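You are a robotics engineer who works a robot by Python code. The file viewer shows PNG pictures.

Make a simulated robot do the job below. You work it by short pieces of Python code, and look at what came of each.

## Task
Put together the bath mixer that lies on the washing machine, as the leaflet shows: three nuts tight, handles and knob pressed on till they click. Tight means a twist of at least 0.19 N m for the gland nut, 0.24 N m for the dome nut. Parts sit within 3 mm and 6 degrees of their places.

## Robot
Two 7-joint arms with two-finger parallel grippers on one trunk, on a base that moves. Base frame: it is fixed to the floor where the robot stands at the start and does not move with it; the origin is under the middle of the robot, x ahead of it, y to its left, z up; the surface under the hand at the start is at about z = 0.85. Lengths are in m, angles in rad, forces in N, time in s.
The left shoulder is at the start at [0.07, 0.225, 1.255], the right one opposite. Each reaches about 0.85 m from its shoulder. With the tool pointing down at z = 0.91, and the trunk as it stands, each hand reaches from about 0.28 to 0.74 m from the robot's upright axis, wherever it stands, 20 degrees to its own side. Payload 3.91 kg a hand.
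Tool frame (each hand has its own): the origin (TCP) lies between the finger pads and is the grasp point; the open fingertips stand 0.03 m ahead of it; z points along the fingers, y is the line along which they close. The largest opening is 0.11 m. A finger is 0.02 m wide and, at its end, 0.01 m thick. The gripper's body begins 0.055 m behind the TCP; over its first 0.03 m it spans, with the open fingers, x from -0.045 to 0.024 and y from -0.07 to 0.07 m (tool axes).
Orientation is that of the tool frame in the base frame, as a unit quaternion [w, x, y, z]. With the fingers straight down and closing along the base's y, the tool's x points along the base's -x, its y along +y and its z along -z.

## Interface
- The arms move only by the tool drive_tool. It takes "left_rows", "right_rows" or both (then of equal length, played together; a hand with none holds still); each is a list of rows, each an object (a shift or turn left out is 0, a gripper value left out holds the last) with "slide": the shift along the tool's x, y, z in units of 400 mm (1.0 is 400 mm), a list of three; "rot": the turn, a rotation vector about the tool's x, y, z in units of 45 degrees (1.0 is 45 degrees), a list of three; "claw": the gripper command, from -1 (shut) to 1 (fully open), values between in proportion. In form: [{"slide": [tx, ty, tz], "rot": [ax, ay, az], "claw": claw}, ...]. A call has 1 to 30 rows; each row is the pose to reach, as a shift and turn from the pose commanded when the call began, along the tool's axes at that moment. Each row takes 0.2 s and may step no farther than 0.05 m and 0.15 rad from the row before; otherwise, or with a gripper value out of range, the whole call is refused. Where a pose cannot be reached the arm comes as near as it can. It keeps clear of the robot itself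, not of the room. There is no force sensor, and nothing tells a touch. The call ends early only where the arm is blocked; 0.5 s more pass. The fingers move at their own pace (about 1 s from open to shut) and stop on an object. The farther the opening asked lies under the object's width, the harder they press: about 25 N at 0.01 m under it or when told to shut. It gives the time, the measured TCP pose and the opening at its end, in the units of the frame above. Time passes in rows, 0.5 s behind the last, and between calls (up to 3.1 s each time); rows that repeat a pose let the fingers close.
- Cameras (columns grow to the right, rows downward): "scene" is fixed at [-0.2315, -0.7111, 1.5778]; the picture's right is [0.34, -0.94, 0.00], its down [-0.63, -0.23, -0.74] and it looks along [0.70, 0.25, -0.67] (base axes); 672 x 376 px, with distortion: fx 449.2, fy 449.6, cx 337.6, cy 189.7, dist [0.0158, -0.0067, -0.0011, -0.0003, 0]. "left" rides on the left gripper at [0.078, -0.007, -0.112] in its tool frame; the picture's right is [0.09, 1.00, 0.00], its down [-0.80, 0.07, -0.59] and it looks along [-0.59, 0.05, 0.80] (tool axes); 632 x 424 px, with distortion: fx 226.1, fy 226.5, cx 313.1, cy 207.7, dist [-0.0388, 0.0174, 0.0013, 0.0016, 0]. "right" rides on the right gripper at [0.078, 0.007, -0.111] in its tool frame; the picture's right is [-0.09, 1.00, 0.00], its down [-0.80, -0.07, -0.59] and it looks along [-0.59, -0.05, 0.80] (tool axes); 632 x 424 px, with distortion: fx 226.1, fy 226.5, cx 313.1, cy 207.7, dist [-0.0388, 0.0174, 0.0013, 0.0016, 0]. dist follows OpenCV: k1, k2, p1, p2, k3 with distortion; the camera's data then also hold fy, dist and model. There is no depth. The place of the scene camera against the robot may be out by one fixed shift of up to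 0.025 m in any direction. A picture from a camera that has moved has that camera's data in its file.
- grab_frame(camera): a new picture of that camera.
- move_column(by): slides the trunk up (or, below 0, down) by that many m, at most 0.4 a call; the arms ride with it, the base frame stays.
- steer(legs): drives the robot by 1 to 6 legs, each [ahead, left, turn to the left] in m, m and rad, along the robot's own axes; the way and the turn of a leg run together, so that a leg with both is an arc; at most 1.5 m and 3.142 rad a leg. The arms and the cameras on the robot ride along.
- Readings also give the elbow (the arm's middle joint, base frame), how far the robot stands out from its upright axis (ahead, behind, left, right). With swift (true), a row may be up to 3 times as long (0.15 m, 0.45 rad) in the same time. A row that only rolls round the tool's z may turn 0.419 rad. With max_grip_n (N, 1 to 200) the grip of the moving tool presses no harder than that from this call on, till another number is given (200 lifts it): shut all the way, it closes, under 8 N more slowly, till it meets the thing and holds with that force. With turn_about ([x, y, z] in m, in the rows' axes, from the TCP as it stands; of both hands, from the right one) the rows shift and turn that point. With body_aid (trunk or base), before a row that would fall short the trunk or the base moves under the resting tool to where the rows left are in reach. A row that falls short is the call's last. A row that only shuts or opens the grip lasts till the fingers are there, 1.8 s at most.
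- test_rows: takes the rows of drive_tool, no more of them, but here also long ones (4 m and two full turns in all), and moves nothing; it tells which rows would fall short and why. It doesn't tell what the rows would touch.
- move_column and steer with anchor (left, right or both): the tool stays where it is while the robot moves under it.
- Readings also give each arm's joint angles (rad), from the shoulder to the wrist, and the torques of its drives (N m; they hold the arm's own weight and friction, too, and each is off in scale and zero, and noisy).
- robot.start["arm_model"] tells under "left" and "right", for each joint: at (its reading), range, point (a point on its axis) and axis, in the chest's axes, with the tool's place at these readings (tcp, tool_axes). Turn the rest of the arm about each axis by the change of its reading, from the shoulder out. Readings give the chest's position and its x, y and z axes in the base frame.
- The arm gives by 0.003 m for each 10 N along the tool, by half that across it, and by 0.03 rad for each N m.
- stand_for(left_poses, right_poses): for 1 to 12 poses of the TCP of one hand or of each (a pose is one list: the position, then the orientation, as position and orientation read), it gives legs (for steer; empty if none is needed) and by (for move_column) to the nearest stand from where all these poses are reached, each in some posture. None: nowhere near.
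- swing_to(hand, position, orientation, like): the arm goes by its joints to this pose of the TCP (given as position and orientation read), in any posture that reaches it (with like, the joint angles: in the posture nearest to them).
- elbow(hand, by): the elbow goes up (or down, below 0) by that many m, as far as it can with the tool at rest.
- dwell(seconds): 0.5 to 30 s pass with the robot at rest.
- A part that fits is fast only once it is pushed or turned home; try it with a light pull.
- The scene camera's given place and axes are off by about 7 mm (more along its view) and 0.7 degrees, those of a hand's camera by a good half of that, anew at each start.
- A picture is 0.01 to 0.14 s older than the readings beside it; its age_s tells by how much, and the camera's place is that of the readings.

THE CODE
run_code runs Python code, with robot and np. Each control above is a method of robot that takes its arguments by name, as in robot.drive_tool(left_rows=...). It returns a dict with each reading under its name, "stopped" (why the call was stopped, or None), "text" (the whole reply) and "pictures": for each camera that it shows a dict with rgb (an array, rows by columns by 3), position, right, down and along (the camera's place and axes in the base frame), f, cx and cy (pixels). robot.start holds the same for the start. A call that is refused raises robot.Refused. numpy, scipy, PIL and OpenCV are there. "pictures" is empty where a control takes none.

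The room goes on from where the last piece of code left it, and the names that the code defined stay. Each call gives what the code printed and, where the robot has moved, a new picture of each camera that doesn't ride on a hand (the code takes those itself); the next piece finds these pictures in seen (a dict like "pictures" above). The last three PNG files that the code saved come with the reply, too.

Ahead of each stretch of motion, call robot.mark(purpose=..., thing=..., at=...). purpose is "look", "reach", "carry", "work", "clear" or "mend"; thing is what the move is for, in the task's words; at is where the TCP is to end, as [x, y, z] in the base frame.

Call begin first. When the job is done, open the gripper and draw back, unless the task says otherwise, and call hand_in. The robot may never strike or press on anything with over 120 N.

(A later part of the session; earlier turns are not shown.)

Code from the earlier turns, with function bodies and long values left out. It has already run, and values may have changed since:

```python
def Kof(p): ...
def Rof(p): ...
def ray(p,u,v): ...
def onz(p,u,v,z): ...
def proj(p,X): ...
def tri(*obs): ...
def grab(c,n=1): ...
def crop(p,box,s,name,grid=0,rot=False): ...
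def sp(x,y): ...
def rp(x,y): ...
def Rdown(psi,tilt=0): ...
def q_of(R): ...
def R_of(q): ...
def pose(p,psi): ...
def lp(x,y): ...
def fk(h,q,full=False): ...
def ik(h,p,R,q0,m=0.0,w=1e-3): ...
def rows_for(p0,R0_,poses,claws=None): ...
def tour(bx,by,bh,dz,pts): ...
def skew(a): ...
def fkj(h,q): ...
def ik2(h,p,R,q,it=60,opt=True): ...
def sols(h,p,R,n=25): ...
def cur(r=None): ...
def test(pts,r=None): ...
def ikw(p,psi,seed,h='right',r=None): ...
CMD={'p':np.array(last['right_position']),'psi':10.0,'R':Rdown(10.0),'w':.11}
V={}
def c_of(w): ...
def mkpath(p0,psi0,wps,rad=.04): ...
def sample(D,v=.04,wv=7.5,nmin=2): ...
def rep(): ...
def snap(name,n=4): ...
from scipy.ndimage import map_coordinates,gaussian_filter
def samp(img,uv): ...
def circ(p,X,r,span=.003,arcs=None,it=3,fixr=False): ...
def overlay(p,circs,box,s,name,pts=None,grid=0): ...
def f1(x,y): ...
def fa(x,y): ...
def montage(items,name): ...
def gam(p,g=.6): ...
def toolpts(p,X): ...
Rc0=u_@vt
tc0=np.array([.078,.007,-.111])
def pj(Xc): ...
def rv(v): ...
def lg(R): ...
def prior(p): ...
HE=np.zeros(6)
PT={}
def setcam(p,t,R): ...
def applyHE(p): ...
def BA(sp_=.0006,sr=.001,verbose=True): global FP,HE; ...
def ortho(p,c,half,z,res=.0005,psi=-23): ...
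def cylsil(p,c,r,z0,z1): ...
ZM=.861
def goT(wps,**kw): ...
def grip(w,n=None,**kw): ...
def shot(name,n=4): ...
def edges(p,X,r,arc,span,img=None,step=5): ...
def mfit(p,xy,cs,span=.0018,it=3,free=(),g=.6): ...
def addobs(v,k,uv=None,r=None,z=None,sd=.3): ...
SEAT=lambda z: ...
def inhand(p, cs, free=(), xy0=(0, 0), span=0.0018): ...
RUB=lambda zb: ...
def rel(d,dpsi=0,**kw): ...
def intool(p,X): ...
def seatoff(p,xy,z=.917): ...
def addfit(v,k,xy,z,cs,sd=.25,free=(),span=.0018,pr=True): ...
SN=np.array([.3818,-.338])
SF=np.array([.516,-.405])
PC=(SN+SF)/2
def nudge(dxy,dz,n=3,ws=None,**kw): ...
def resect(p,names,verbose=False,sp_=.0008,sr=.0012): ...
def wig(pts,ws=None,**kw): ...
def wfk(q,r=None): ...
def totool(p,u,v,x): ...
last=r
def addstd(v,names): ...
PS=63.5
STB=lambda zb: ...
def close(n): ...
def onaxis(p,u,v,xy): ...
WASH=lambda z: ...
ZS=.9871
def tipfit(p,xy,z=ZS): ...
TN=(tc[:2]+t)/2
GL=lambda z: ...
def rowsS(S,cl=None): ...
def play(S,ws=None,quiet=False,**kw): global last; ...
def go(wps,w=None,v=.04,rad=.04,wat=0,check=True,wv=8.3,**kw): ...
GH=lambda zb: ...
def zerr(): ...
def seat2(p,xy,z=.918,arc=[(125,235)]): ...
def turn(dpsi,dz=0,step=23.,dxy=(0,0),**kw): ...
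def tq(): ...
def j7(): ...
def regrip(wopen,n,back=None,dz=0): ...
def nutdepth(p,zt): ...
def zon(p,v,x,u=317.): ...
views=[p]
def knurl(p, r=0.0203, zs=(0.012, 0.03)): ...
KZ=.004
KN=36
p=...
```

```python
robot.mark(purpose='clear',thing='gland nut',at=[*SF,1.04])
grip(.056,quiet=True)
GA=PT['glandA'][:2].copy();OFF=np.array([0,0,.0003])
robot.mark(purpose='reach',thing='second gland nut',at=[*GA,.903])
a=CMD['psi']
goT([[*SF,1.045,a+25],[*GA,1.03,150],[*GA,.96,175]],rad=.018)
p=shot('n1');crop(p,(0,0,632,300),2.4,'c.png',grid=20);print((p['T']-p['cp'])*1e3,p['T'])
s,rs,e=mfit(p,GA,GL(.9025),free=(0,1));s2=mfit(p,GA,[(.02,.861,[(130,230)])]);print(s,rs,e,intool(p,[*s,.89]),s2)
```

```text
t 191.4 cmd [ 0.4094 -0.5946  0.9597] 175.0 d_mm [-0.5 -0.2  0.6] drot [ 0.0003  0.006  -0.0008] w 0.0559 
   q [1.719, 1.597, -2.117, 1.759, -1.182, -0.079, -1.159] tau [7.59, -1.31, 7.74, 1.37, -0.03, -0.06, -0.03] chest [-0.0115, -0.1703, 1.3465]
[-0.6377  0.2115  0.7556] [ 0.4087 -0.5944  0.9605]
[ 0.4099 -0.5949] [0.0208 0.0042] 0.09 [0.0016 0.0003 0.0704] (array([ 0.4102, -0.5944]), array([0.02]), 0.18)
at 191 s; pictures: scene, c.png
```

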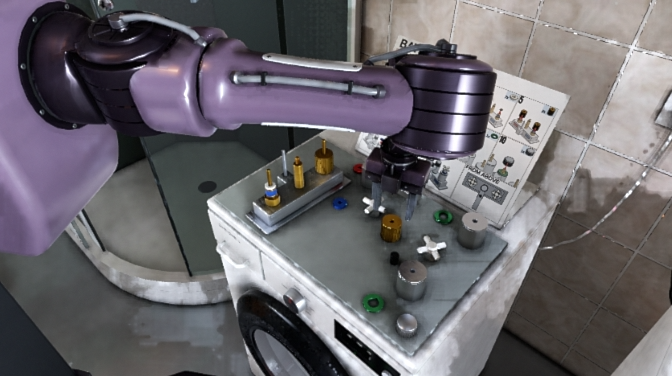

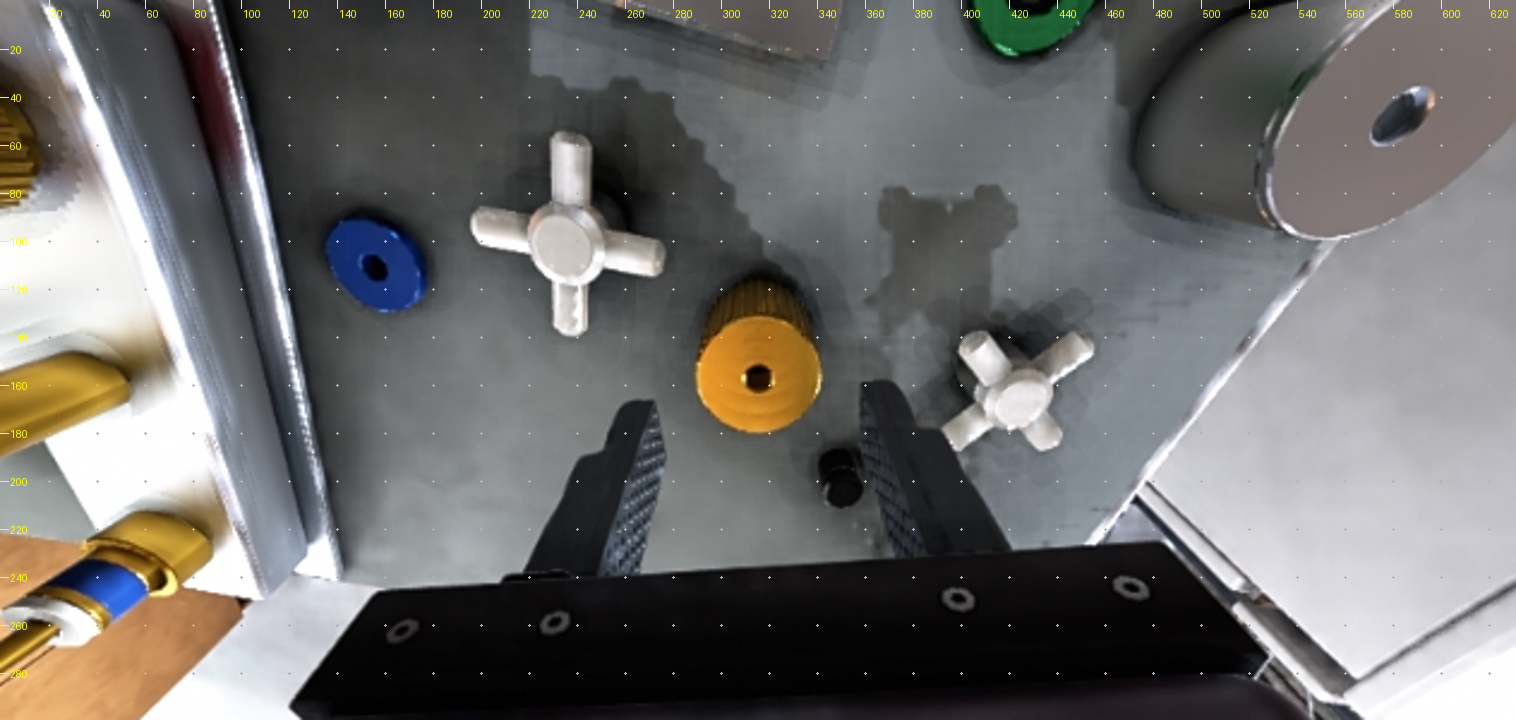

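```python
s=(s+s2[0])/2;d=s-p['T'][:2]
go([[*(CMD['p']+[d[0],d[1],-.015]),175],[*(CMD['p']+[d[0],d[1],.904-p['T'][2]]),175]],v=.02,rad=.005)
p=shot('n2')
close(200)
p=shot('n3');ZG=(p['T'][2]+V['n2']['T'][2])/2-ZM;print(ZG,[inhand(p,[c]) for c in GH(ZG)])
t,_,e=tipfit(V['f8'],TN);tc=onz(V['f8'],315.6,163.3,ZS);print(t,tc);TN=(t+tc[:2])/2
robot.mark(purpose='carry',thing='second gland nut',at=[*TN,.96])
P3=316.
goT([[*s,1.0,205],[.392,-.44,1.06,255],[*TN,1.06,295],[*TN,1.04,P3]],rad=.025)
p=shot('n4');crop(p,(0,0,632,300),2.4,'c.png',grid=20);print((p['T']-p['cp'])*1e3,p['T'])
FR=['footN','footP','red','blue']
p=resect(p,FR,True);print(p['T'],intool(p,[*TN,ZS])*1e3,seatoff(p,SN,ZS),[inhand(p,[c]) for c in GH(ZG)])
```

```text
t 193.1 cmd [ 0.4107 -0.5948  0.9032] 175.0 d_mm [-0.2  0.1 -0.3] drot [ 0.0003  0.006  -0.0028] w 0.0559 
   q [1.581, 1.485, -2.19, 1.662, -0.963, -0.052, -1.147] tau [7.51, -0.07, 6.71, 0.66, 0.02, -0.02, -0.03] chest [-0.0115, -0.1703, 1.3465]
t 194.4 cmd [ 0.4107 -0.5948  0.9032] 175.0 d_mm [-0.2  0.  -0.8] drot [ 0.0019 -0.0021 -0.0028] w 0.039 
   q [1.578, 1.491, -2.19, 1.665, -0.955, -0.054, -1.15] tau [7.74, 0.5, 6.5, 0.52, -0.09, 0.07, -0.05] chest [-0.0116, -0.1702, 1.3465]
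0.04218960438341024 [(array([-0.001 ,  0.0003]), array([0.0202]), 0.12), (array([-0.0009,  0.0002]), array([0.0046]), 0.11), (array([-0.0001, -0.0002]), array([0.02]), 0.22)]
[ 0.3822 -0.3366] [ 0.3825 -0.3376  0.9871]
t 198.7 cmd [ 0.3824 -0.3371  1.0397] 316.0 d_mm [-0.8 -0.1  0.8] drot [ 0.0022  0.0056 -0.0027] w 0.039 
   q [1.901, 1.052, -2.093, 2.236, -1.286, -0.014, -2.627] tau [11.57, -1.43, 7.1, 0.42, 0.03, -0.04, -0.02] chest [-0.0117, -0.1705, 1.3424]
[-0.9391 -0.5864  1.0534] [ 0.3814 -0.3377  1.0408]
resect [-0.   0.9  0.8 -0.3 -0.2 -0.7] {'footN': [0.6, -0.4], 'blue': [-0.9, 0.6]}
[ 0.3814 -0.3368  1.0415] [-1.18    0.5081 54.4187] (array([-1.61, -0.48, 54.42]), 0.1) [(array([-0.0007,  0.0004]), array([0.0202]), 0.13), (array([-0.0002,  0.0001]), array([0.0046]), 0.13), (array([0.0001, 0.    ]), array([0.02]), 0.32)]
at 199 s; pictures: scene, c.png
```

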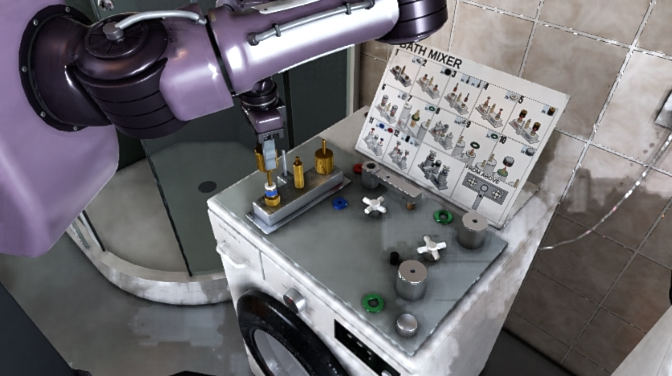

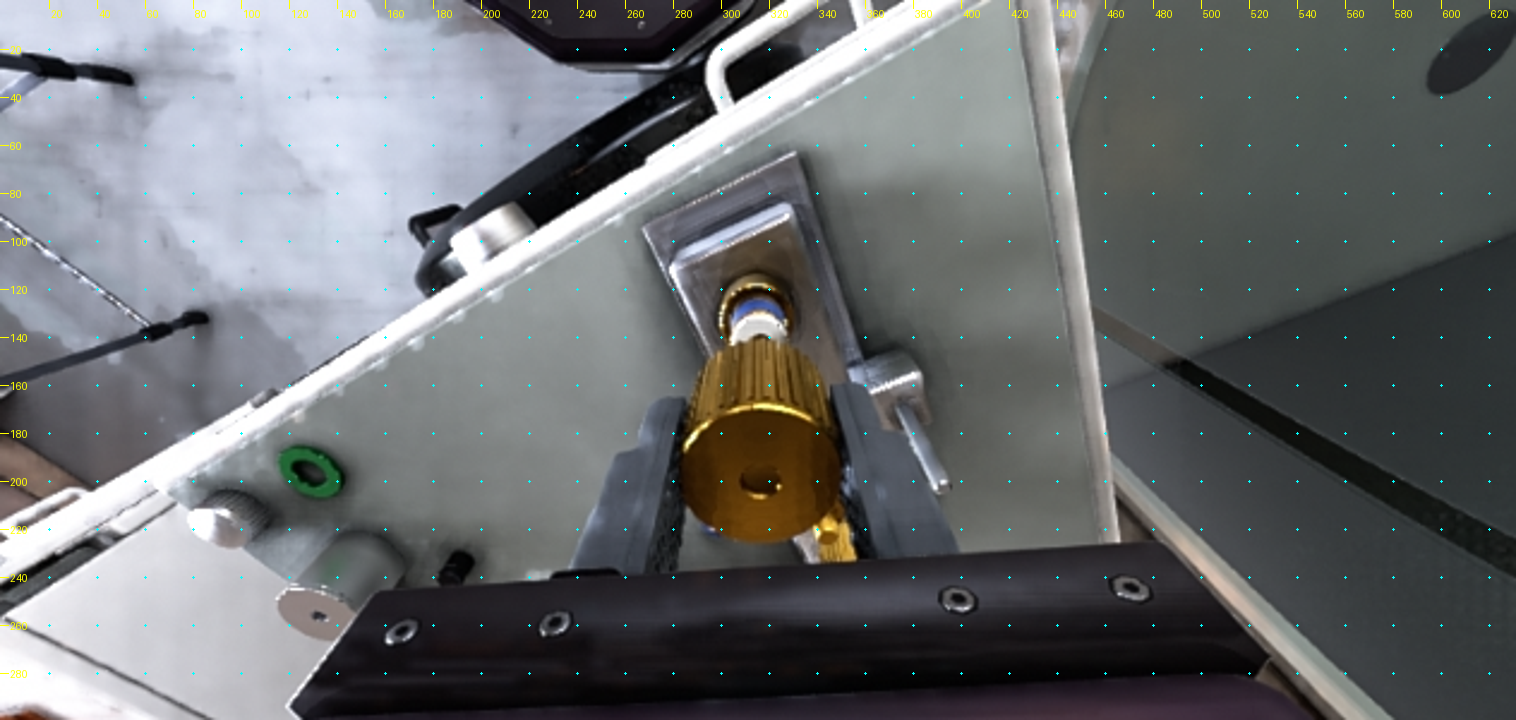

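```python
d=CMD['R']@np.array([-.8,.3,0])*1e-3
go([[*(CMD['p']+[d[0],d[1],1.003-1.0408]),P3]],v=.02)
p=shot('n5');so=seatoff(p,SN,ZS);tt=so[0][:2]+(CMD['R'].T@np.r_[TN-SN,0])[:2]*1e3;print(p['T'],so,tt,intool(p,[*TN,ZS])*1e3,[inhand(p,[c]) for c in GH(ZG)])
o=np.clip(tt-[-.5,.2],-1.2,1.2)*.8
wig([(*o,-1),(*o,-4),(*o,-7),(*o,-10)])
if zerr()<2.2: wig([(0,0,-3),(0,0,-5.5),(0,0,-8)])
p=shot('n6');print(p['T'],(p['T']-p['cp'])*1e3,seatoff(p,SN,.918))
crop(gam(p),(265,105,365,235),7,'a.png',grid=10)
```

```text
t 200.0 cmd [ 0.3832 -0.3374  1.0019] 316.0 d_mm [-0.7 -0.7  1.6] drot [ 0.0041  0.0048 -0.0053] w 0.039 
   q [1.806, 1.03, -2.129, 2.183, -1.204, -0.103, -2.663] tau [12.64, -1.14, 7.23, 1.48, 0.01, -0.01, -0.05] chest [-0.0117, -0.1705, 1.3424]
[ 0.3829 -0.3389  1.0037] (array([-0.25, -0.18, 16.58]), 0.14) [-0.0331  0.8641] [ 1.4921  0.9117 16.5918] [(array([-0.0009,  0.0002]), array([0.0202]), 0.13), (array([-0.0001,  0.0003]), array([0.0046]), 0.12), (array([-0.0001,  0.0002]), array([0.02]), 0.18)]
t 201.3 cmd [ 0.3833 -0.3368  0.9919] 316.0 d_mm [ 0.8 -1.   0.8] drot [ 0.0015  0.0037 -0.0027] w 0.039 
   q [1.773, 1.011, -2.152, 2.155, -1.166, -0.131, -2.677] tau [12.41, -1.06, 6.98, 1.58, 0.03, -0.06, -0.04] chest [-0.0129, -0.1692, 1.3477]
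t 202.1 cmd [ 0.3833 -0.3368  0.9839] 316.0 d_mm [-0.9 -0.2  0.6] drot [ 0.0041  0.0048 -0.0053] w 0.039 
   q [1.752, 1.004, -2.157, 2.143, -1.147, -0.145, -2.684] tau [12.61, -0.91, 7.07, 1.82, 0.03, -0.06, -0.05] chest [-0.0128, -0.1692, 1.3474]
[ 0.383  -0.3372  0.9845] [-0.2923 -0.4167  0.5608] (array([-0.97, -1.18, 66.46]), 0.11)
at 202 s; pictures: scene, a.png
```

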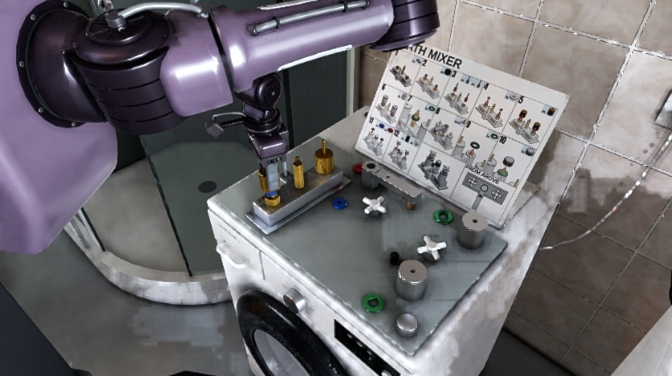

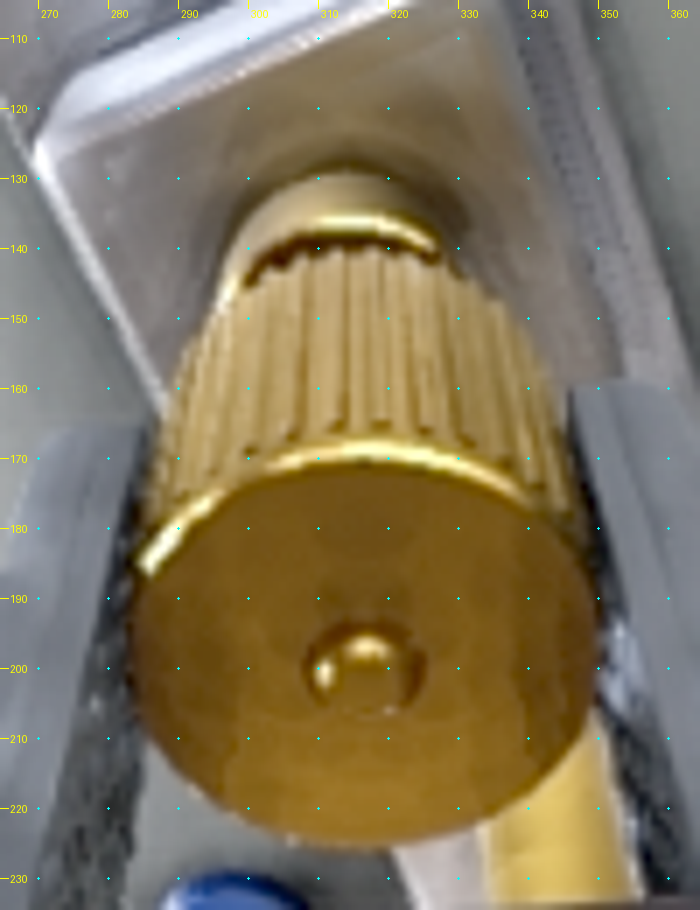

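```python
wig([(-.3,-.7,-4),(-.6,-1.3,-11),(-.6,-1.3,-18),(-.6,-1.3,-21.5)])
p=shot('n7');o,e=seat2(p,SN);print(p['T'],o,e)
o=np.clip((o[:2]-[-.4,.2])*(.7 if e<.2 else .3),-.8,.8)
wig([(*o,-1),(*o,-3),(*o,-5),(*o,-7.2)])
p=shot('n8');print(p['T'],(p['T']-p['cp'])*1e3)
robot.mark(purpose='work',thing='second gland nut',at=[*SN,.95])
turn(-105,step=21)
p=shot('n9');print(p['T'],(p['T']-p['cp'])*1e3)
montage([(gam(V[v]),(275,120,355,240),6) for v in ['n7','n8','n9']],'a.png')
```

```text
t 203.2 cmd [ 0.3828 -0.3381  0.9624] 316.0 d_mm [ 0.4 -0.5 -0.7] drot [ 0.0034  0.003  -0.0027] w 0.039 
   q [1.698, 0.988, -2.175, 2.105, -1.098, -0.183, -2.712] tau [12.62, -0.31, 6.91, 2.12, -0.02, -0.02, -0.04] chest [-0.0128, -0.1692, 1.3474]
[ 0.3826 -0.3385  0.9633] [-0.17  0.01 45.32] 0.08
t 204.2 cmd [ 0.3826 -0.3381  0.9552] 316.0 d_mm [1.  0.1 5.4] drot [ 0.0015  0.0037 -0.0009] w 0.039 
   q [1.691, 0.981, -2.175, 2.093, -1.093, -0.182, -2.721] tau [7.9, -1.4, 4.02, 1.48, 0.55, 0.16, 0.04] chest [-0.0137, -0.1695, 1.3487]
[ 0.3839 -0.3385  0.9612] [ 1.3132 -0.4083  5.9824]
t 205.7 cmd [ 0.3826 -0.3381  0.9552] 211.0 d_mm [0.3 0.1 1.1] drot [ 0.      0.     -0.0007] w 0.039 
   q [1.573, 1.019, -2.028, 2.091, -1.166, -0.222, -0.909] tau [10.69, 0.44, 6.08, 1.76, -0.03, 0.0, 0.04] chest [-0.0118, -0.1674, 1.3417]
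[ 0.3833 -0.3379  0.9567] [0.7452 0.1954 1.4505]
at 206 s; pictures: scene, a.png
```

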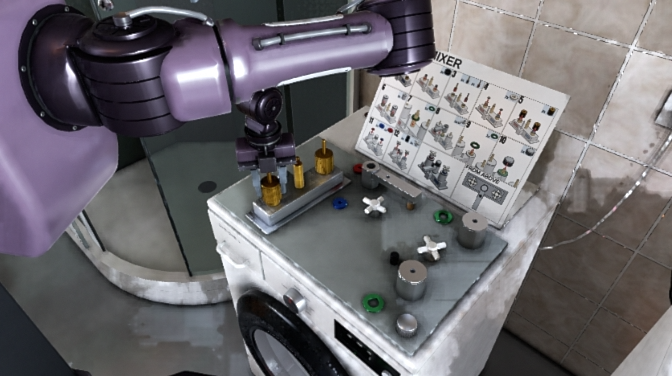

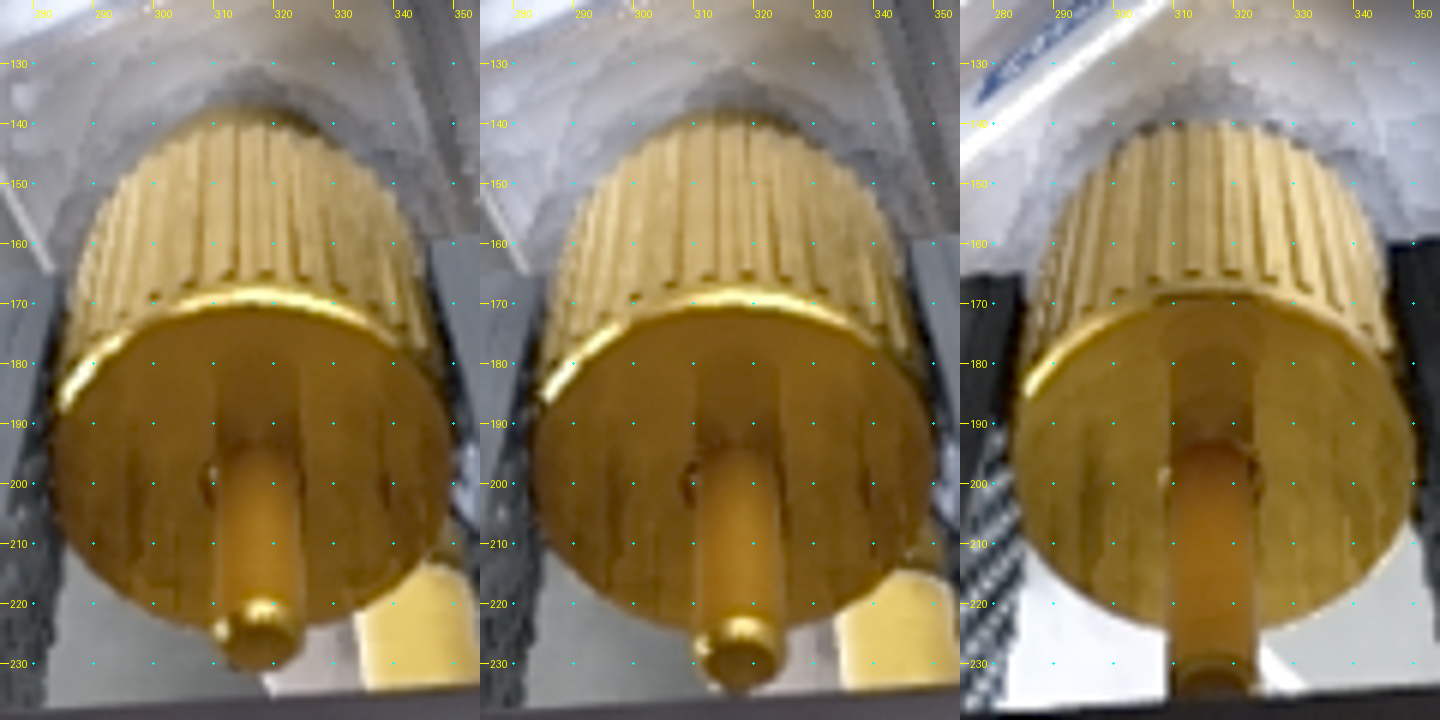

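```python
turn(-210,dz=-.9,step=23.5);p=shot('o0');views=[p];tot=315
for k in range(3):
    regrip(.05,200,dz=2.5 if k==0 else 0);w0=last['right_width'];k0=knurl(shot('o%da'%(k+1),2))
    ang=min(324,np.degrees(2.88-j7()));turn(-ang,dz=-1.5*ang/360,step=23.5);tot+=ang
    p=shot('o%d'%(k+1));views.append(p);print(tot,p['T'],(p['T']-p['cp'])*1e3,w0,last['right_width'],k0,knurl(p))
    if abs(tq())>.18 or abs(w0-last['right_width'])>.0004: break
montage([(gam(q),(280,125,350,240),5) for q in views],'a.png');crop(p,(0,0,632,300),2.4,'c.png',grid=20)
```

```text
t 207.9 cmd [ 0.3826 -0.3381  0.9543] 1.0 d_mm [-0.6  0.3  1.8] drot [-0.002  -0.      0.0005] w 0.039 
   q [1.337, 1.059, -1.751, 2.075, -1.285, -0.29, 2.716] tau [10.92, 2.42, 6.48, 2.08, -0.01, -0.29, 0.04] chest [-0.0123, -0.1693, 1.3433]
t 213.7 cmd [ 0.3826 -0.3381  0.9568] 317.0 d_mm [-0.6 -0.1  0.5] drot [-0.0037  0.0015  0.0025] w 0.0398 
   q [1.689, 0.976, -2.183, 2.094, -1.087, -0.192, -2.738] tau [12.39, -0.04, 6.44, 2.02, -0.1, 0.16, -0.06] chest [-0.0122, -0.1691, 1.3465]
t 217.0 cmd [ 0.3826 -0.3381  0.9555] -4.8 d_mm [-0.3  0.6  1. ] drot [-0.004   0.0002  0.0025] w 0.0398 
   q [1.319, 1.056, -1.735, 2.068, -1.29, -0.293, 2.812] tau [11.25, 2.13, 6.22, 2.28, -0.03, 0.07, -0.1] chest [-0.0127, -0.1684, 1.3464]
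636.8876893044965 [ 0.3826 -0.3383  0.9561] [ 0.0508 -0.2088  0.6267] 0.0398 0.0398 (40, 1.7) (34, 2.02)
t 222.0 cmd [ 0.3826 -0.3381  0.9555] 316.7 d_mm [-0.4  0.4  0.6] drot [ 0.0007  0.0019 -0.0005] w 0.04 
   q [1.7, 0.976, -2.189, 2.098, -1.087, -0.187, -2.726] tau [12.4, -0.87, 6.66, 1.54, -0.06, 0.02, -0.04] chest [-0.0115, -0.1689, 1.3435]
t 225.3 cmd [ 0.3826 -0.3381  0.9541] -4.5 d_mm [-0.2 -0.7  0.3] drot [ 0.      0.     -0.0015] w 0.0398 
   q [1.328, 1.059, -1.744, 2.072, -1.285, -0.291, 2.81] tau [11.5, 2.24, 7.03, 2.42, -0.3, -0.04, 0.02] chest [-0.0115, -0.1689, 1.3438]
958.0878292548359 [ 0.3827 -0.3384  0.9548] [ 0.0811 -0.2607  0.7118] 0.04 0.0398 (38, 3.0) (34, 3.06)
t 230.3 cmd [ 0.3826 -0.3381  0.9541] 316.9 d_mm [-0.4 -0.8  0.1] drot [0.0048 0.0067 0.    ] w 0.0406 
   q [1.684, 0.974, -2.187, 2.087, -1.077, -0.192, -2.738] tau [12.54, -0.25, 6.4, 1.93, -0.17, 0.0, -0.02] chest [-0.0124, -0.1692, 1.3468]
t 233.5 cmd [ 0.3826 -0.3381  0.9528] -5.0 d_mm [-0.5 -0.7 -0.9] drot [-0.002   0.0001  0.0025] w 0.0405 
   q [1.323, 1.056, -1.744, 2.068, -1.283, -0.295, 2.812] tau [11.72, 2.6, 7.03, 2.42, -0.13, 0.07, -0.05] chest [-0.0125, -0.17, 1.3437]
1279.9755185593324 [ 0.3826 -0.3384  0.9526] [ 0.052  -0.3159 -0.1483] 0.0406 0.0405 (39, 4.54) (33, 4.65)
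at 234 s; pictures: scene, a.png, c.png
```

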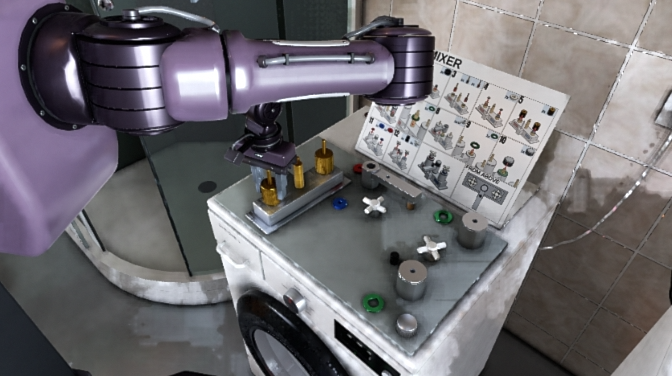

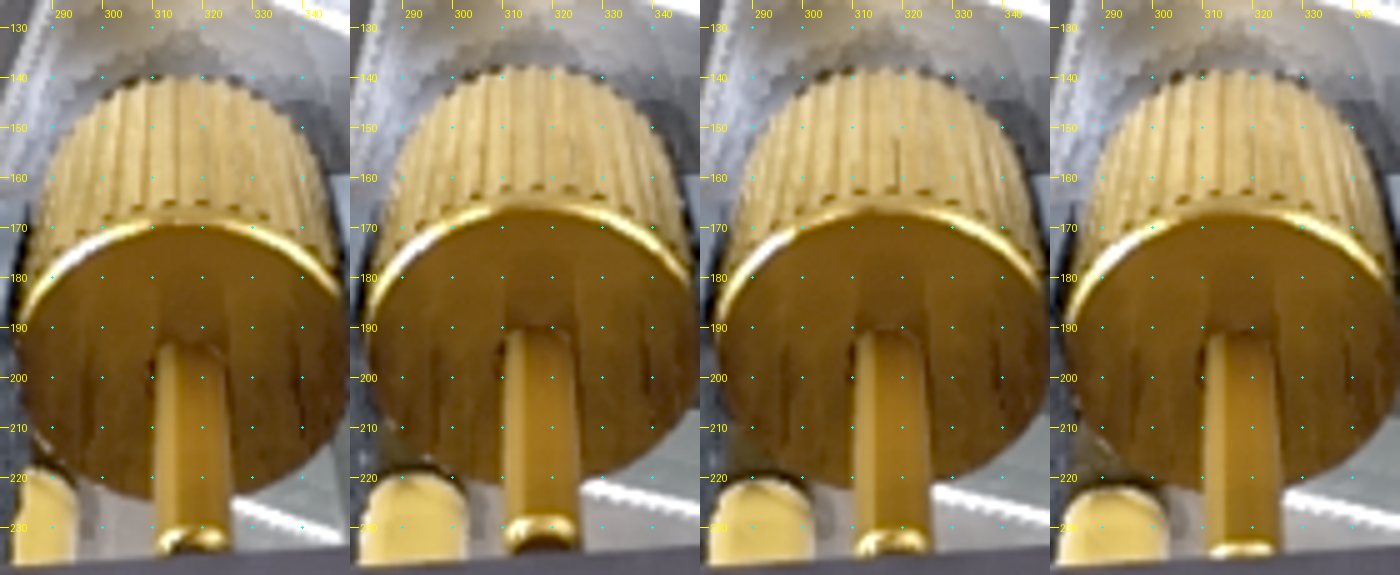

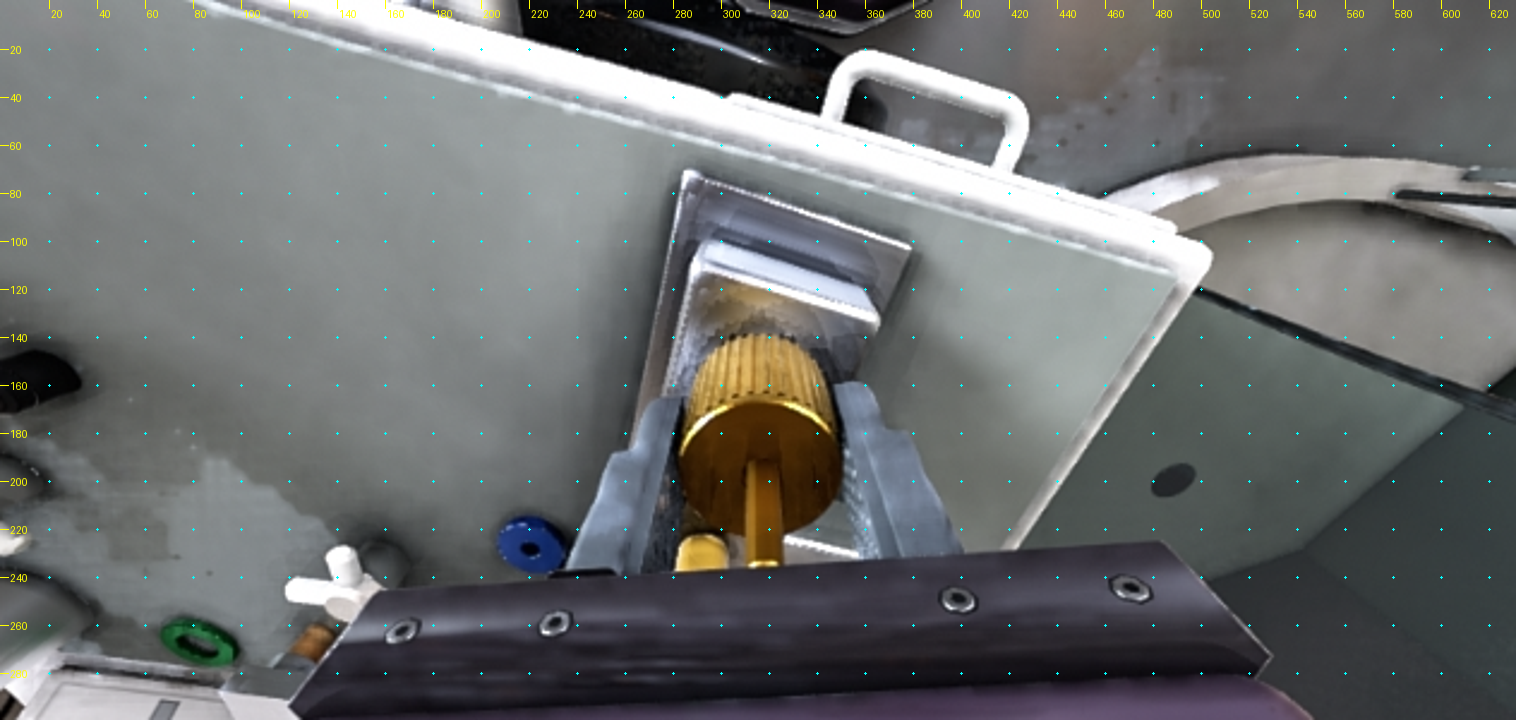

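```python
regrip(.05,200,back=280);k0=knurl(shot('q0',2))[1];w0=last['right_width'];print(k0,w0)
for a in [80,40,40,40,40,30]:
    turn(-a,dz=-1.5*a/360,step=20,quiet=True);tot+=a;q,R=cur();p=shot('q1',2);k=knurl(p)[1]
    print(tot,'tau7',tq(),'w',last['right_width'],'lag',round(lg(R@CMD['R'].T)[2],4),'j7',j7(),k)
    if abs(tq())>.2 or abs(w0-last['right_width'])>.0003 or abs((k-k0+5)%10-5)>1.2: break
crop(gam(p),(280,125,350,240),5,'a.png')
```

```text
t 238.4 cmd [ 0.3826 -0.3381  0.9528] 275.0 d_mm [-0.1 -0.3  1.5] drot [0.0041 0.0044 0.0054] w 0.0406 
   q [1.637, 0.995, -2.124, 2.087, -1.112, -0.204, -2.023] tau [11.55, -0.01, 5.96, 1.85, -0.03, 0.0, -0.01] chest [-0.0144, -0.1696, 1.3443]
4.22 0.0406
1359.9755185593324 tau7 0.06 w 0.0406 lag 0.0003 j7 -0.651 1.46
at 240 s; pictures: scene, a.png
```

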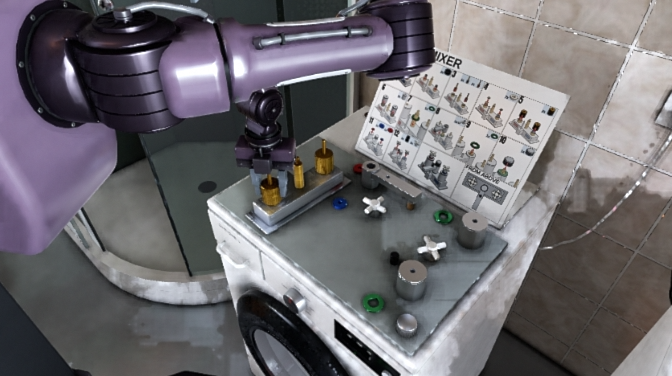

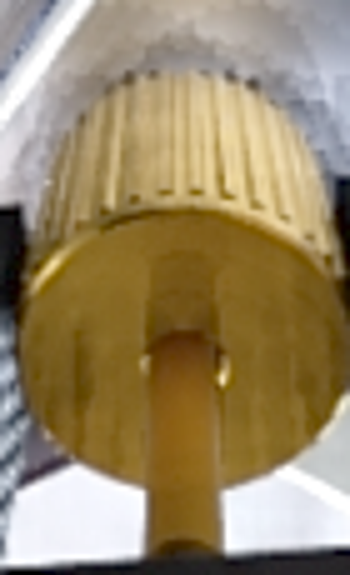

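```python
def probe(steps):
    global tot
    for a in steps:
        turn(-a,dz=-1.5*a/360 if a>10 else 0,step=20,quiet=True);tot+=a;q,R=cur();p=shot('q1',2);k=knurl(p)[1]
        print(round(tot),'tau7',tq(),'w',last['right_width'],'lag',round(lg(R@CMD['R'].T)[2],4),'j7',j7(),k)
probe([60,3])
```

```text
1420 tau7 -0.07 w 0.0406 lag 0.0006 j7 0.394 4.5
1423 tau7 0.06 w 0.0406 lag -0.0008 j7 0.445 4.26
at 241 s; pictures: scene
```

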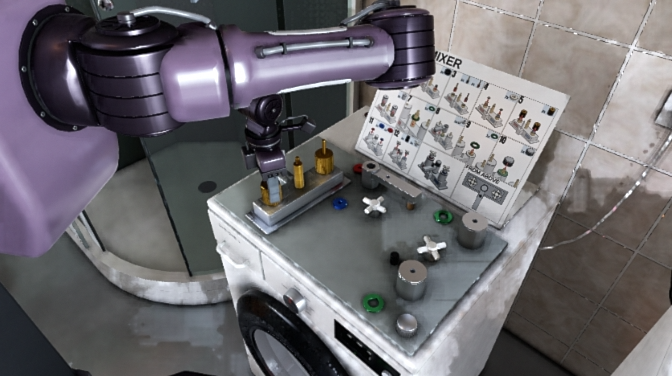

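```python
probe([45])
if abs(last['right_width']-.0406)<.0002 and abs(tq())<.15: probe([45])
```

```text
1468 tau7 0.3 w 0.0399 lag 0.0064 j7 1.208 -2.52
at 242 s; pictures: scene
```

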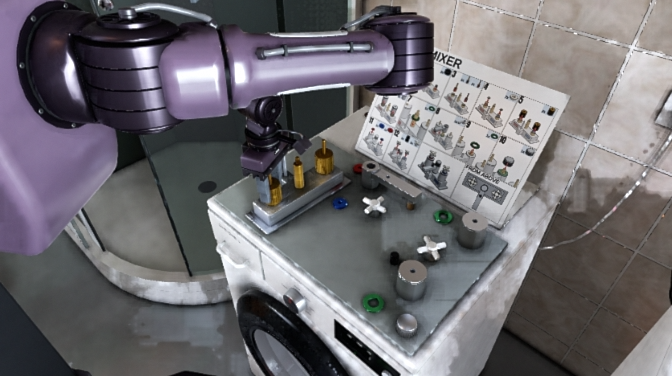

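```python
probe([9,3,3])
```

```text
1477 tau7 0.21 w 0.0399 lag 0.0033 j7 1.367 -1.47
1480 tau7 0.17 w 0.0397 lag 0.0101 j7 1.41 -4.22
1483 tau7 0.1 w 0.0391 lag 0.0069 j7 1.463 1.86
at 244 s; pictures: scene
```

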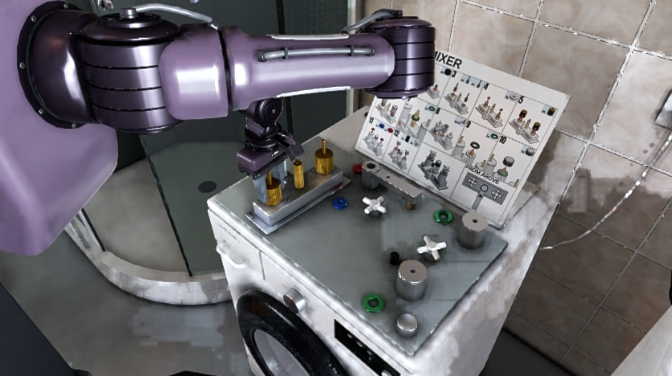

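```python
probe([4])
if tq()<.27: probe([3])
```

```text
1487 tau7 0.53 w 0.0391 lag 0.0206 j7 1.515 -1.3
at 244 s; pictures: scene
```

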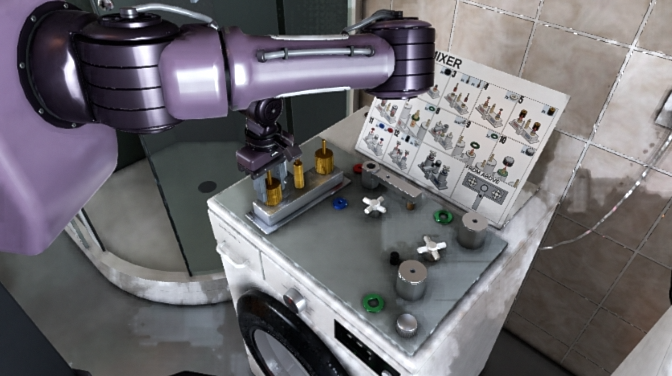

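```python
robot.mark(purpose='clear',thing='second gland nut',at=[*SN,1.05])
grip(.067,quiet=True)
goT([[*SN,1.05,PS]])
p=resect(shot('r0'),['footP','red','blue'],True);crop(p,(100,85,360,225),5.5,'a.png',grid=10);print((p['T']-p['cp'])*1e3)
CA=PT['coverA'][:2].copy();CB=PT['coverB'][:2].copy()
print(test([[*CA,1.03,PS],[*CA,.916,PS],[*CA,1.06,PS],[*SN,1.065,PS],[*SN,.953,PS],[*SN,1.06,PS],[*CB,1.03,PS],[*CB,.916,PS],[*CB,1.06,PS],[*SF,1.065,PS],[*SF,.953,PS],[*SF,1.06,PS],[.595,-.467,1.0,PS],[.595,-.467,.892,PS]]))
```

```text
t 246.4 cmd [ 0.3818 -0.338   1.0497] 63.5 d_mm [-1.   0.9 -1. ] drot [0.0034 0.0021 0.0034] w 0.0671 
   q [1.815, 1.082, -1.953, 2.241, -1.368, -0.016, 1.772] tau [10.86, -0.78, 7.0, 0.96, -0.04, -0.09, -0.06] chest [-0.0118, -0.1689, 1.343]
resect [-0.2 -0.8  0.8 -0.6 -0.5 -0.6] {'footP': [0.2, -0.0], 'red': [-0.4, -0.1], 'blue': [0.0, 0.1]}
[-0.613  -0.0907  0.3347]
right hand would fall short: row 14 (row 14: joint 1, 2 at its end (1 is at the shoulder); short by 0.085 m and 0.0 rad; another posture of the arm reaches the last pose; with body_aid the robot looks for a place from which the rows are in reach)
at 246 s; pictures: scene, a.png
```

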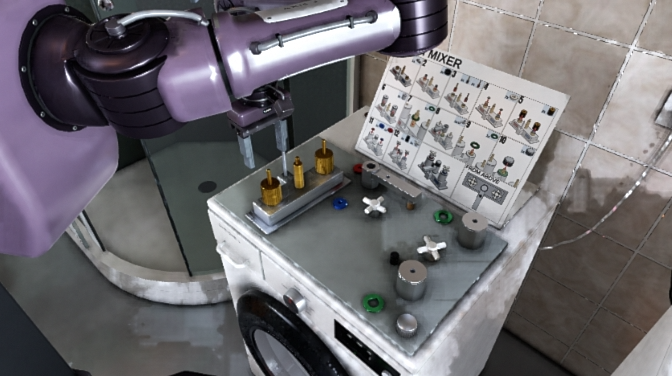

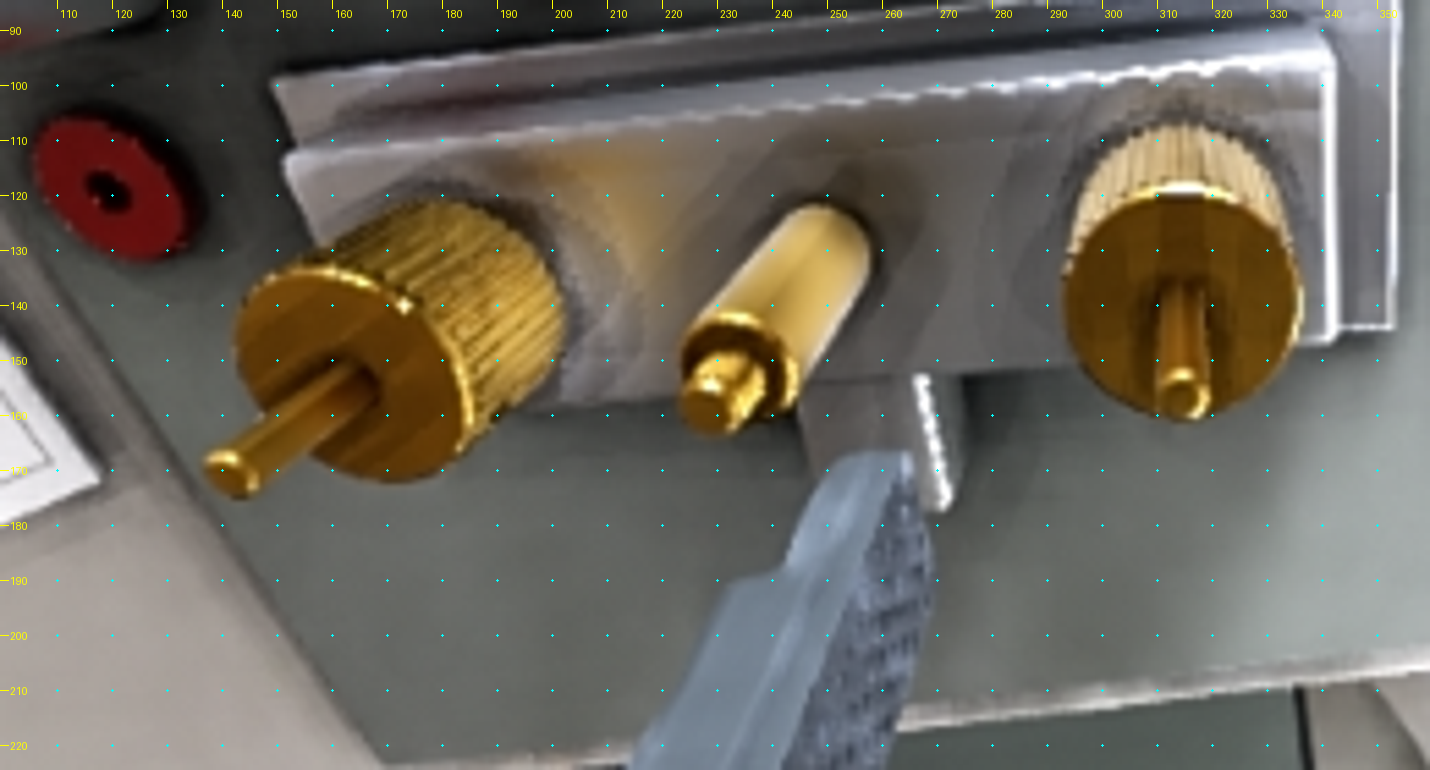

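```python
IND=[[*SF,1.06,PS],[.595,-.467,1.0,PS],[.595,-.467,.892,PS]]
for zc in [.975,.99]:
    print(zc,'A',test([[.35,-.47,1.03,PS],[.32,-.56,zc,PS],[*CA,zc,PS],[*CA,.916,PS],[*CA,zc-.02,PS],[.33,-.52,zc-.02,PS],[.37,-.40,1.06,PS],[*SN,1.065,PS],[*SN,.953,PS],[*SN,1.06,PS]]+IND)[:120])
    print(zc,'B',test([[.42,-.5,1.03,PS],[*CB,zc,PS],[*CB,.916,PS],[*CB,zc,PS],[.5,-.5,1.06,PS],[*SF,1.065,PS],[*SF,.953,PS]]+IND)[:120])
DM=tri((V['R0'],*rp(178,215)),(V['c1'],*fa(1385,358)),(V['h4'],*fa(185,530)),(V['n4'],*fa(215,528)));print('dome',DM)
for nm,P_ in [('greenA',PT['greenA'][:2]),('dome',DM[0][:2]),('knob',[.342,-.619]),('crossA',PT['crossA'][:2])]:
    print(nm,test([[.35,-.47,1.03,PS],[.31,-.55,.96,PS],[*P_,.96,PS],[*P_,.895,PS],[*P_,.94,PS],[.33,-.52,.94,PS],[.41,-.43,1.05,PS],[*PC,1.05,PS]]+IND)[:120])
```

```text
0.975 A every row is in reach
0.975 B every row is in reach
0.99 A every row is in reach
0.99 B every row is in reach
dome (array([ 0.2072, -0.6762,  0.8811]), [0.0015, 0.0007, 0.0036, 0.002])
greenA every row is in reach
dome every row is in reach
knob every row is in reach
crossA every row is in reach
at 246 s; pictures: scene
```

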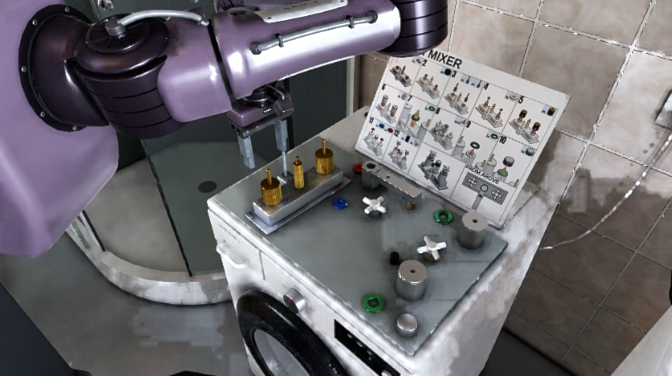

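```python
p=V['r0'];TN=onz(p,314.6,156.4,ZS)[:2];print('tips',TN,onaxis(p,141.8,170.7,SF),onz(p,141.8,170.7,ZS))
for nm,xy in [('N',SN),('F',SF)]:
    print(nm,[(z,*mfit(p,xy,[(.0203,z,[(-100,-25),(25,100)])],free=(0,))) for z in (.9485,.9505)])
robot.mark(purpose='reach',thing='cover',at=[*CA,.916])
goT([[.35,-.47,1.03,PS],[.32,-.56,.98,PS],[*CA,.975,PS]],rad=.05)
p=shot('r1');crop(p,(0,0,632,300),2.4,'c.png',grid=20);print((p['T']-p['cp'])*1e3,p['T'])
CV=lambda z:[(.0256,z,[(-85,85)]),(.0048,z,[(110,250)])]
s,rs,e=mfit(p,CA,CV(.917),free=(0,1));s2=mfit(p,CA,[(.026,.861,[(130,230)])]);print(s,rs,e,intool(p,[*s,.9]),s2)
overlay(gam(p),[([*s,.917],rs[0]),([*s,.917],rs[1]),([*s,.861],.026)],(270,100,360,200),8,'a.png',grid=10)
```

```text
tips [ 0.3819 -0.338 ] (array([ 0.516 , -0.4051,  0.9866]), 0.0001) [ 0.5155 -0.4051  0.9871]
N [(0.9485, array([ 0.3829, -0.3374]), array([0.0199]), 0.12), (0.9505, array([ 0.3826, -0.338 ]), array([0.0198]), 0.11)]
F [(0.9485, array([ 0.5179, -0.405 ]), array([0.0201]), 0.14), (0.9505, array([ 0.5162, -0.4049]), array([0.0199]), 0.13)]
t 249.2 cmd [ 0.2894 -0.6647  0.9747] 63.5 d_mm [-2.2  0.1  1.7] drot [0.0045 0.0004 0.0034] w 0.0671 
   q [1.56, 2.059, -1.92, 1.925, -1.227, -0.117, 0.48] tau [0.04, -0.12, 7.25, 1.7, -0.05, -0.09, 0.02] chest [-0.0139, -0.1699, 1.3445]
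[-0.9038  0.2286  2.0109] [ 0.2885 -0.6645  0.9767]
[ 0.2893 -0.6643] [0.0258 0.0042] 0.12 [-0.0003 -0.0008  0.0767] (array([ 0.2891, -0.665 ]), array([0.026]), 0.34)
at 249 s; pictures: scene, c.png, a.png
```

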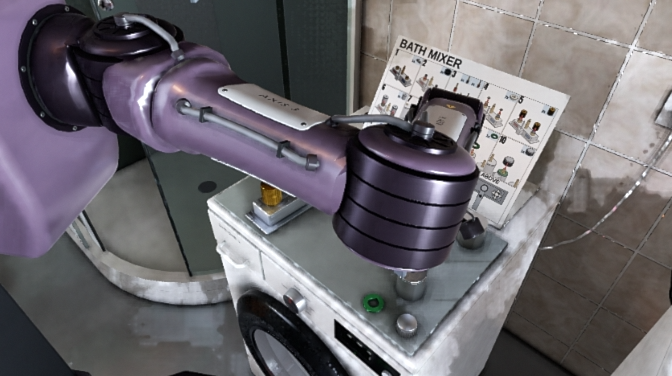

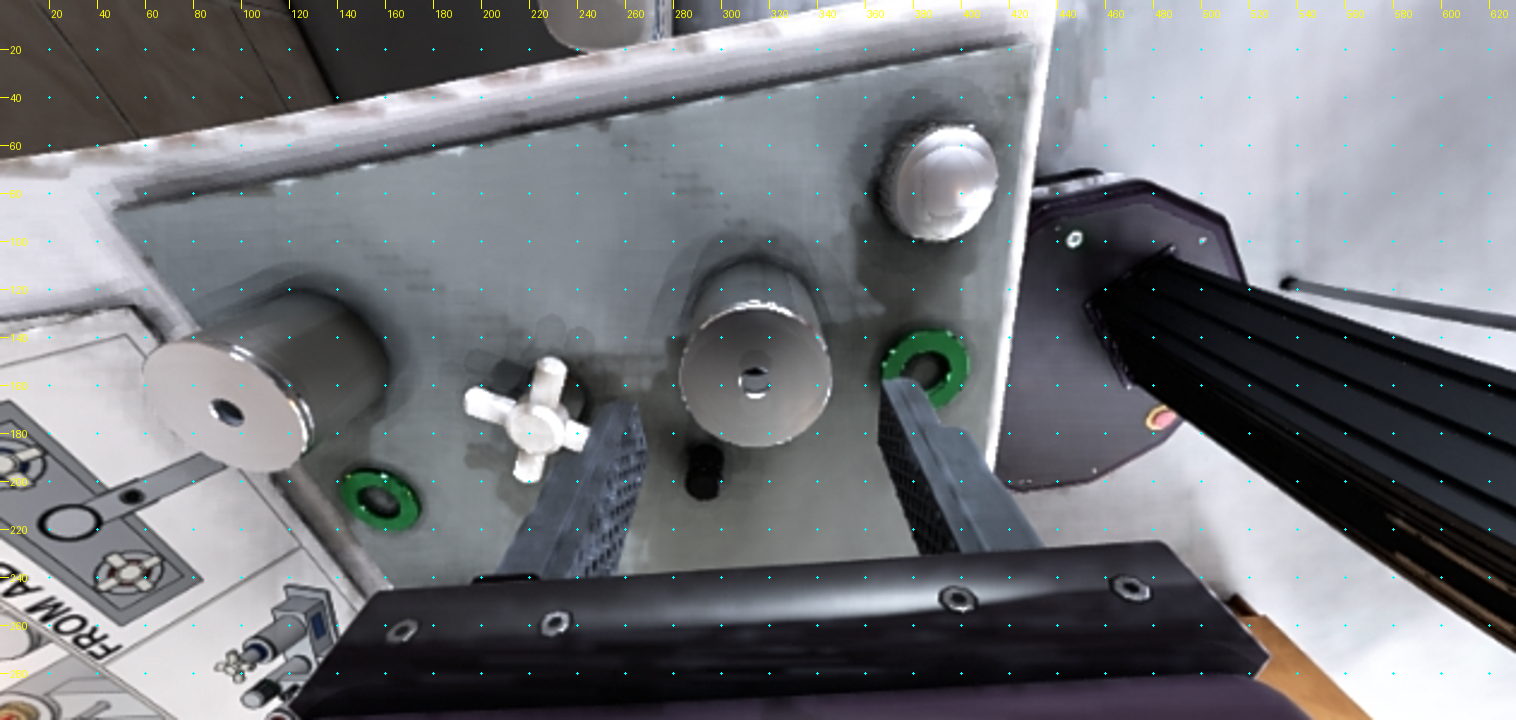

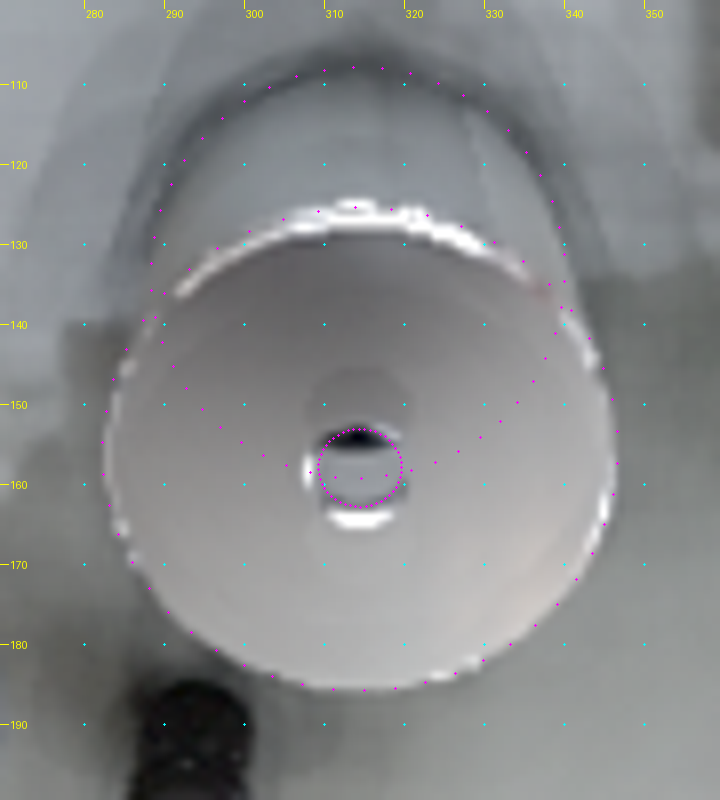

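```python
d=s-p['T'][:2]
go([[*(CMD['p']+[d[0],d[1],-.015]),PS],[*(CMD['p']+[d[0],d[1],.917-p['T'][2]]),PS]],v=.025,rad=.005)
p=shot('r2');close(20);p=shot('r3');ZC=(p['T'][2]+V['r2']['T'][2])/2-ZM
CH=lambda zb:[(.0257,zb-.056,[(-85,85)]),(.0257,zb-.0565,[(110,250)]),(.026,zb,[(135,225)])]
print(ZC,[inhand(p,[c]) for c in CH(ZC)])
robot.mark(purpose='carry',thing='cover',at=[*SN,.956])
print(test([[*s,.965,PS],[.33,-.52,.965,PS],[.365,-.42,1.065,PS],[*SN,1.065,PS],[*SN,.953,PS],[*SN,1.06,PS]]+IND)[:100])
goT([[*s,.965,PS],[.33,-.52,.968,PS],[.362,-.43,1.065,PS],[*TN,1.068,PS],[*TN,1.05,PS]],rad=.025)
p=resect(shot('r4'),['footP','red','blue'],True);crop(p,(0,0,632,300),2.4,'c.png',grid=20);print((p['T']-p['cp'])*1e3,p['T'])
print(intool(p,[*TN,ZS])*1e3,[inhand(p,[c]) for c in CH(ZC)])
xy,_,e=inhand(p,CH(ZC)[:1]);overlay(gam(p),[([*SN,.9505],.02),([*SN,.909],.0203)],(265,95,365,240),6,'a.png',grid=10)
```

```text
t 250.5 cmd [ 0.2902 -0.6646  0.915 ] 63.5 d_mm [ 0.4 -0.8  0.1] drot [0.0034 0.0021 0.0034] w 0.0671 
   q [1.524, 1.946, -2.114, 1.824, -0.993, -0.12, 0.473] tau [0.78, 1.68, 7.05, 1.74, -0.05, -0.07, -0.06] chest [-0.0136, -0.17, 1.3445]
t 252.1 cmd [ 0.2902 -0.6646  0.915 ] 63.5 d_mm [-0.4  0.4  0.6] drot [-0.0011  0.0017  0.0045] w 0.0505 
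   q [1.566, 1.953, -2.142, 1.822, -1.009, -0.136, 0.464] tau [0.53, 0.27, 6.73, 1.18, -0.15, -0.07, 0.01] chest [-0.0134, -0.1707, 1.3441]
0.0543710111074579 [(array([0.0017, 0.0003]), array([0.0257]), 0.12), (array([-0.,  0.]), array([0.0257]), 0.13), (array([-0.0002,  0.0003]), array([0.026]), 0.17)]
every row is in reach
t 256.1 cmd [ 0.3819 -0.338   1.0497] 63.5 d_mm [-1.   1.3  1.2] drot [0.0006 0.0028 0.0045] w 0.0505 
   q [1.936, 1.049, -2.1, 2.244, -1.299, 0.01, 1.785] tau [11.28, -2.6, 7.03, 0.25, -0.02, 0.03, -0.05] chest [-0.0122, -0.1693, 1.3449]
resect [-0.5  0.1 -0.7  0.3  0.3  0.2] {'footP': [-0.1, -0.2], 'red': [0.0, 0.1], 'blue': [0.2, 0.0]}
[-0.9902  0.1169  0.9016] [ 0.3809 -0.3379  1.0506]
[-0.4409 -1.131  63.4979] [(array([0.002 , 0.0003]), array([0.0257]), 0.17), (array([-0.0002,  0.0002]), array([0.0257]), 0.16), (array([0.0003, 0.0003]), array([0.026]), 0.06)]
at 256 s; pictures: scene, c.png, a.png
```

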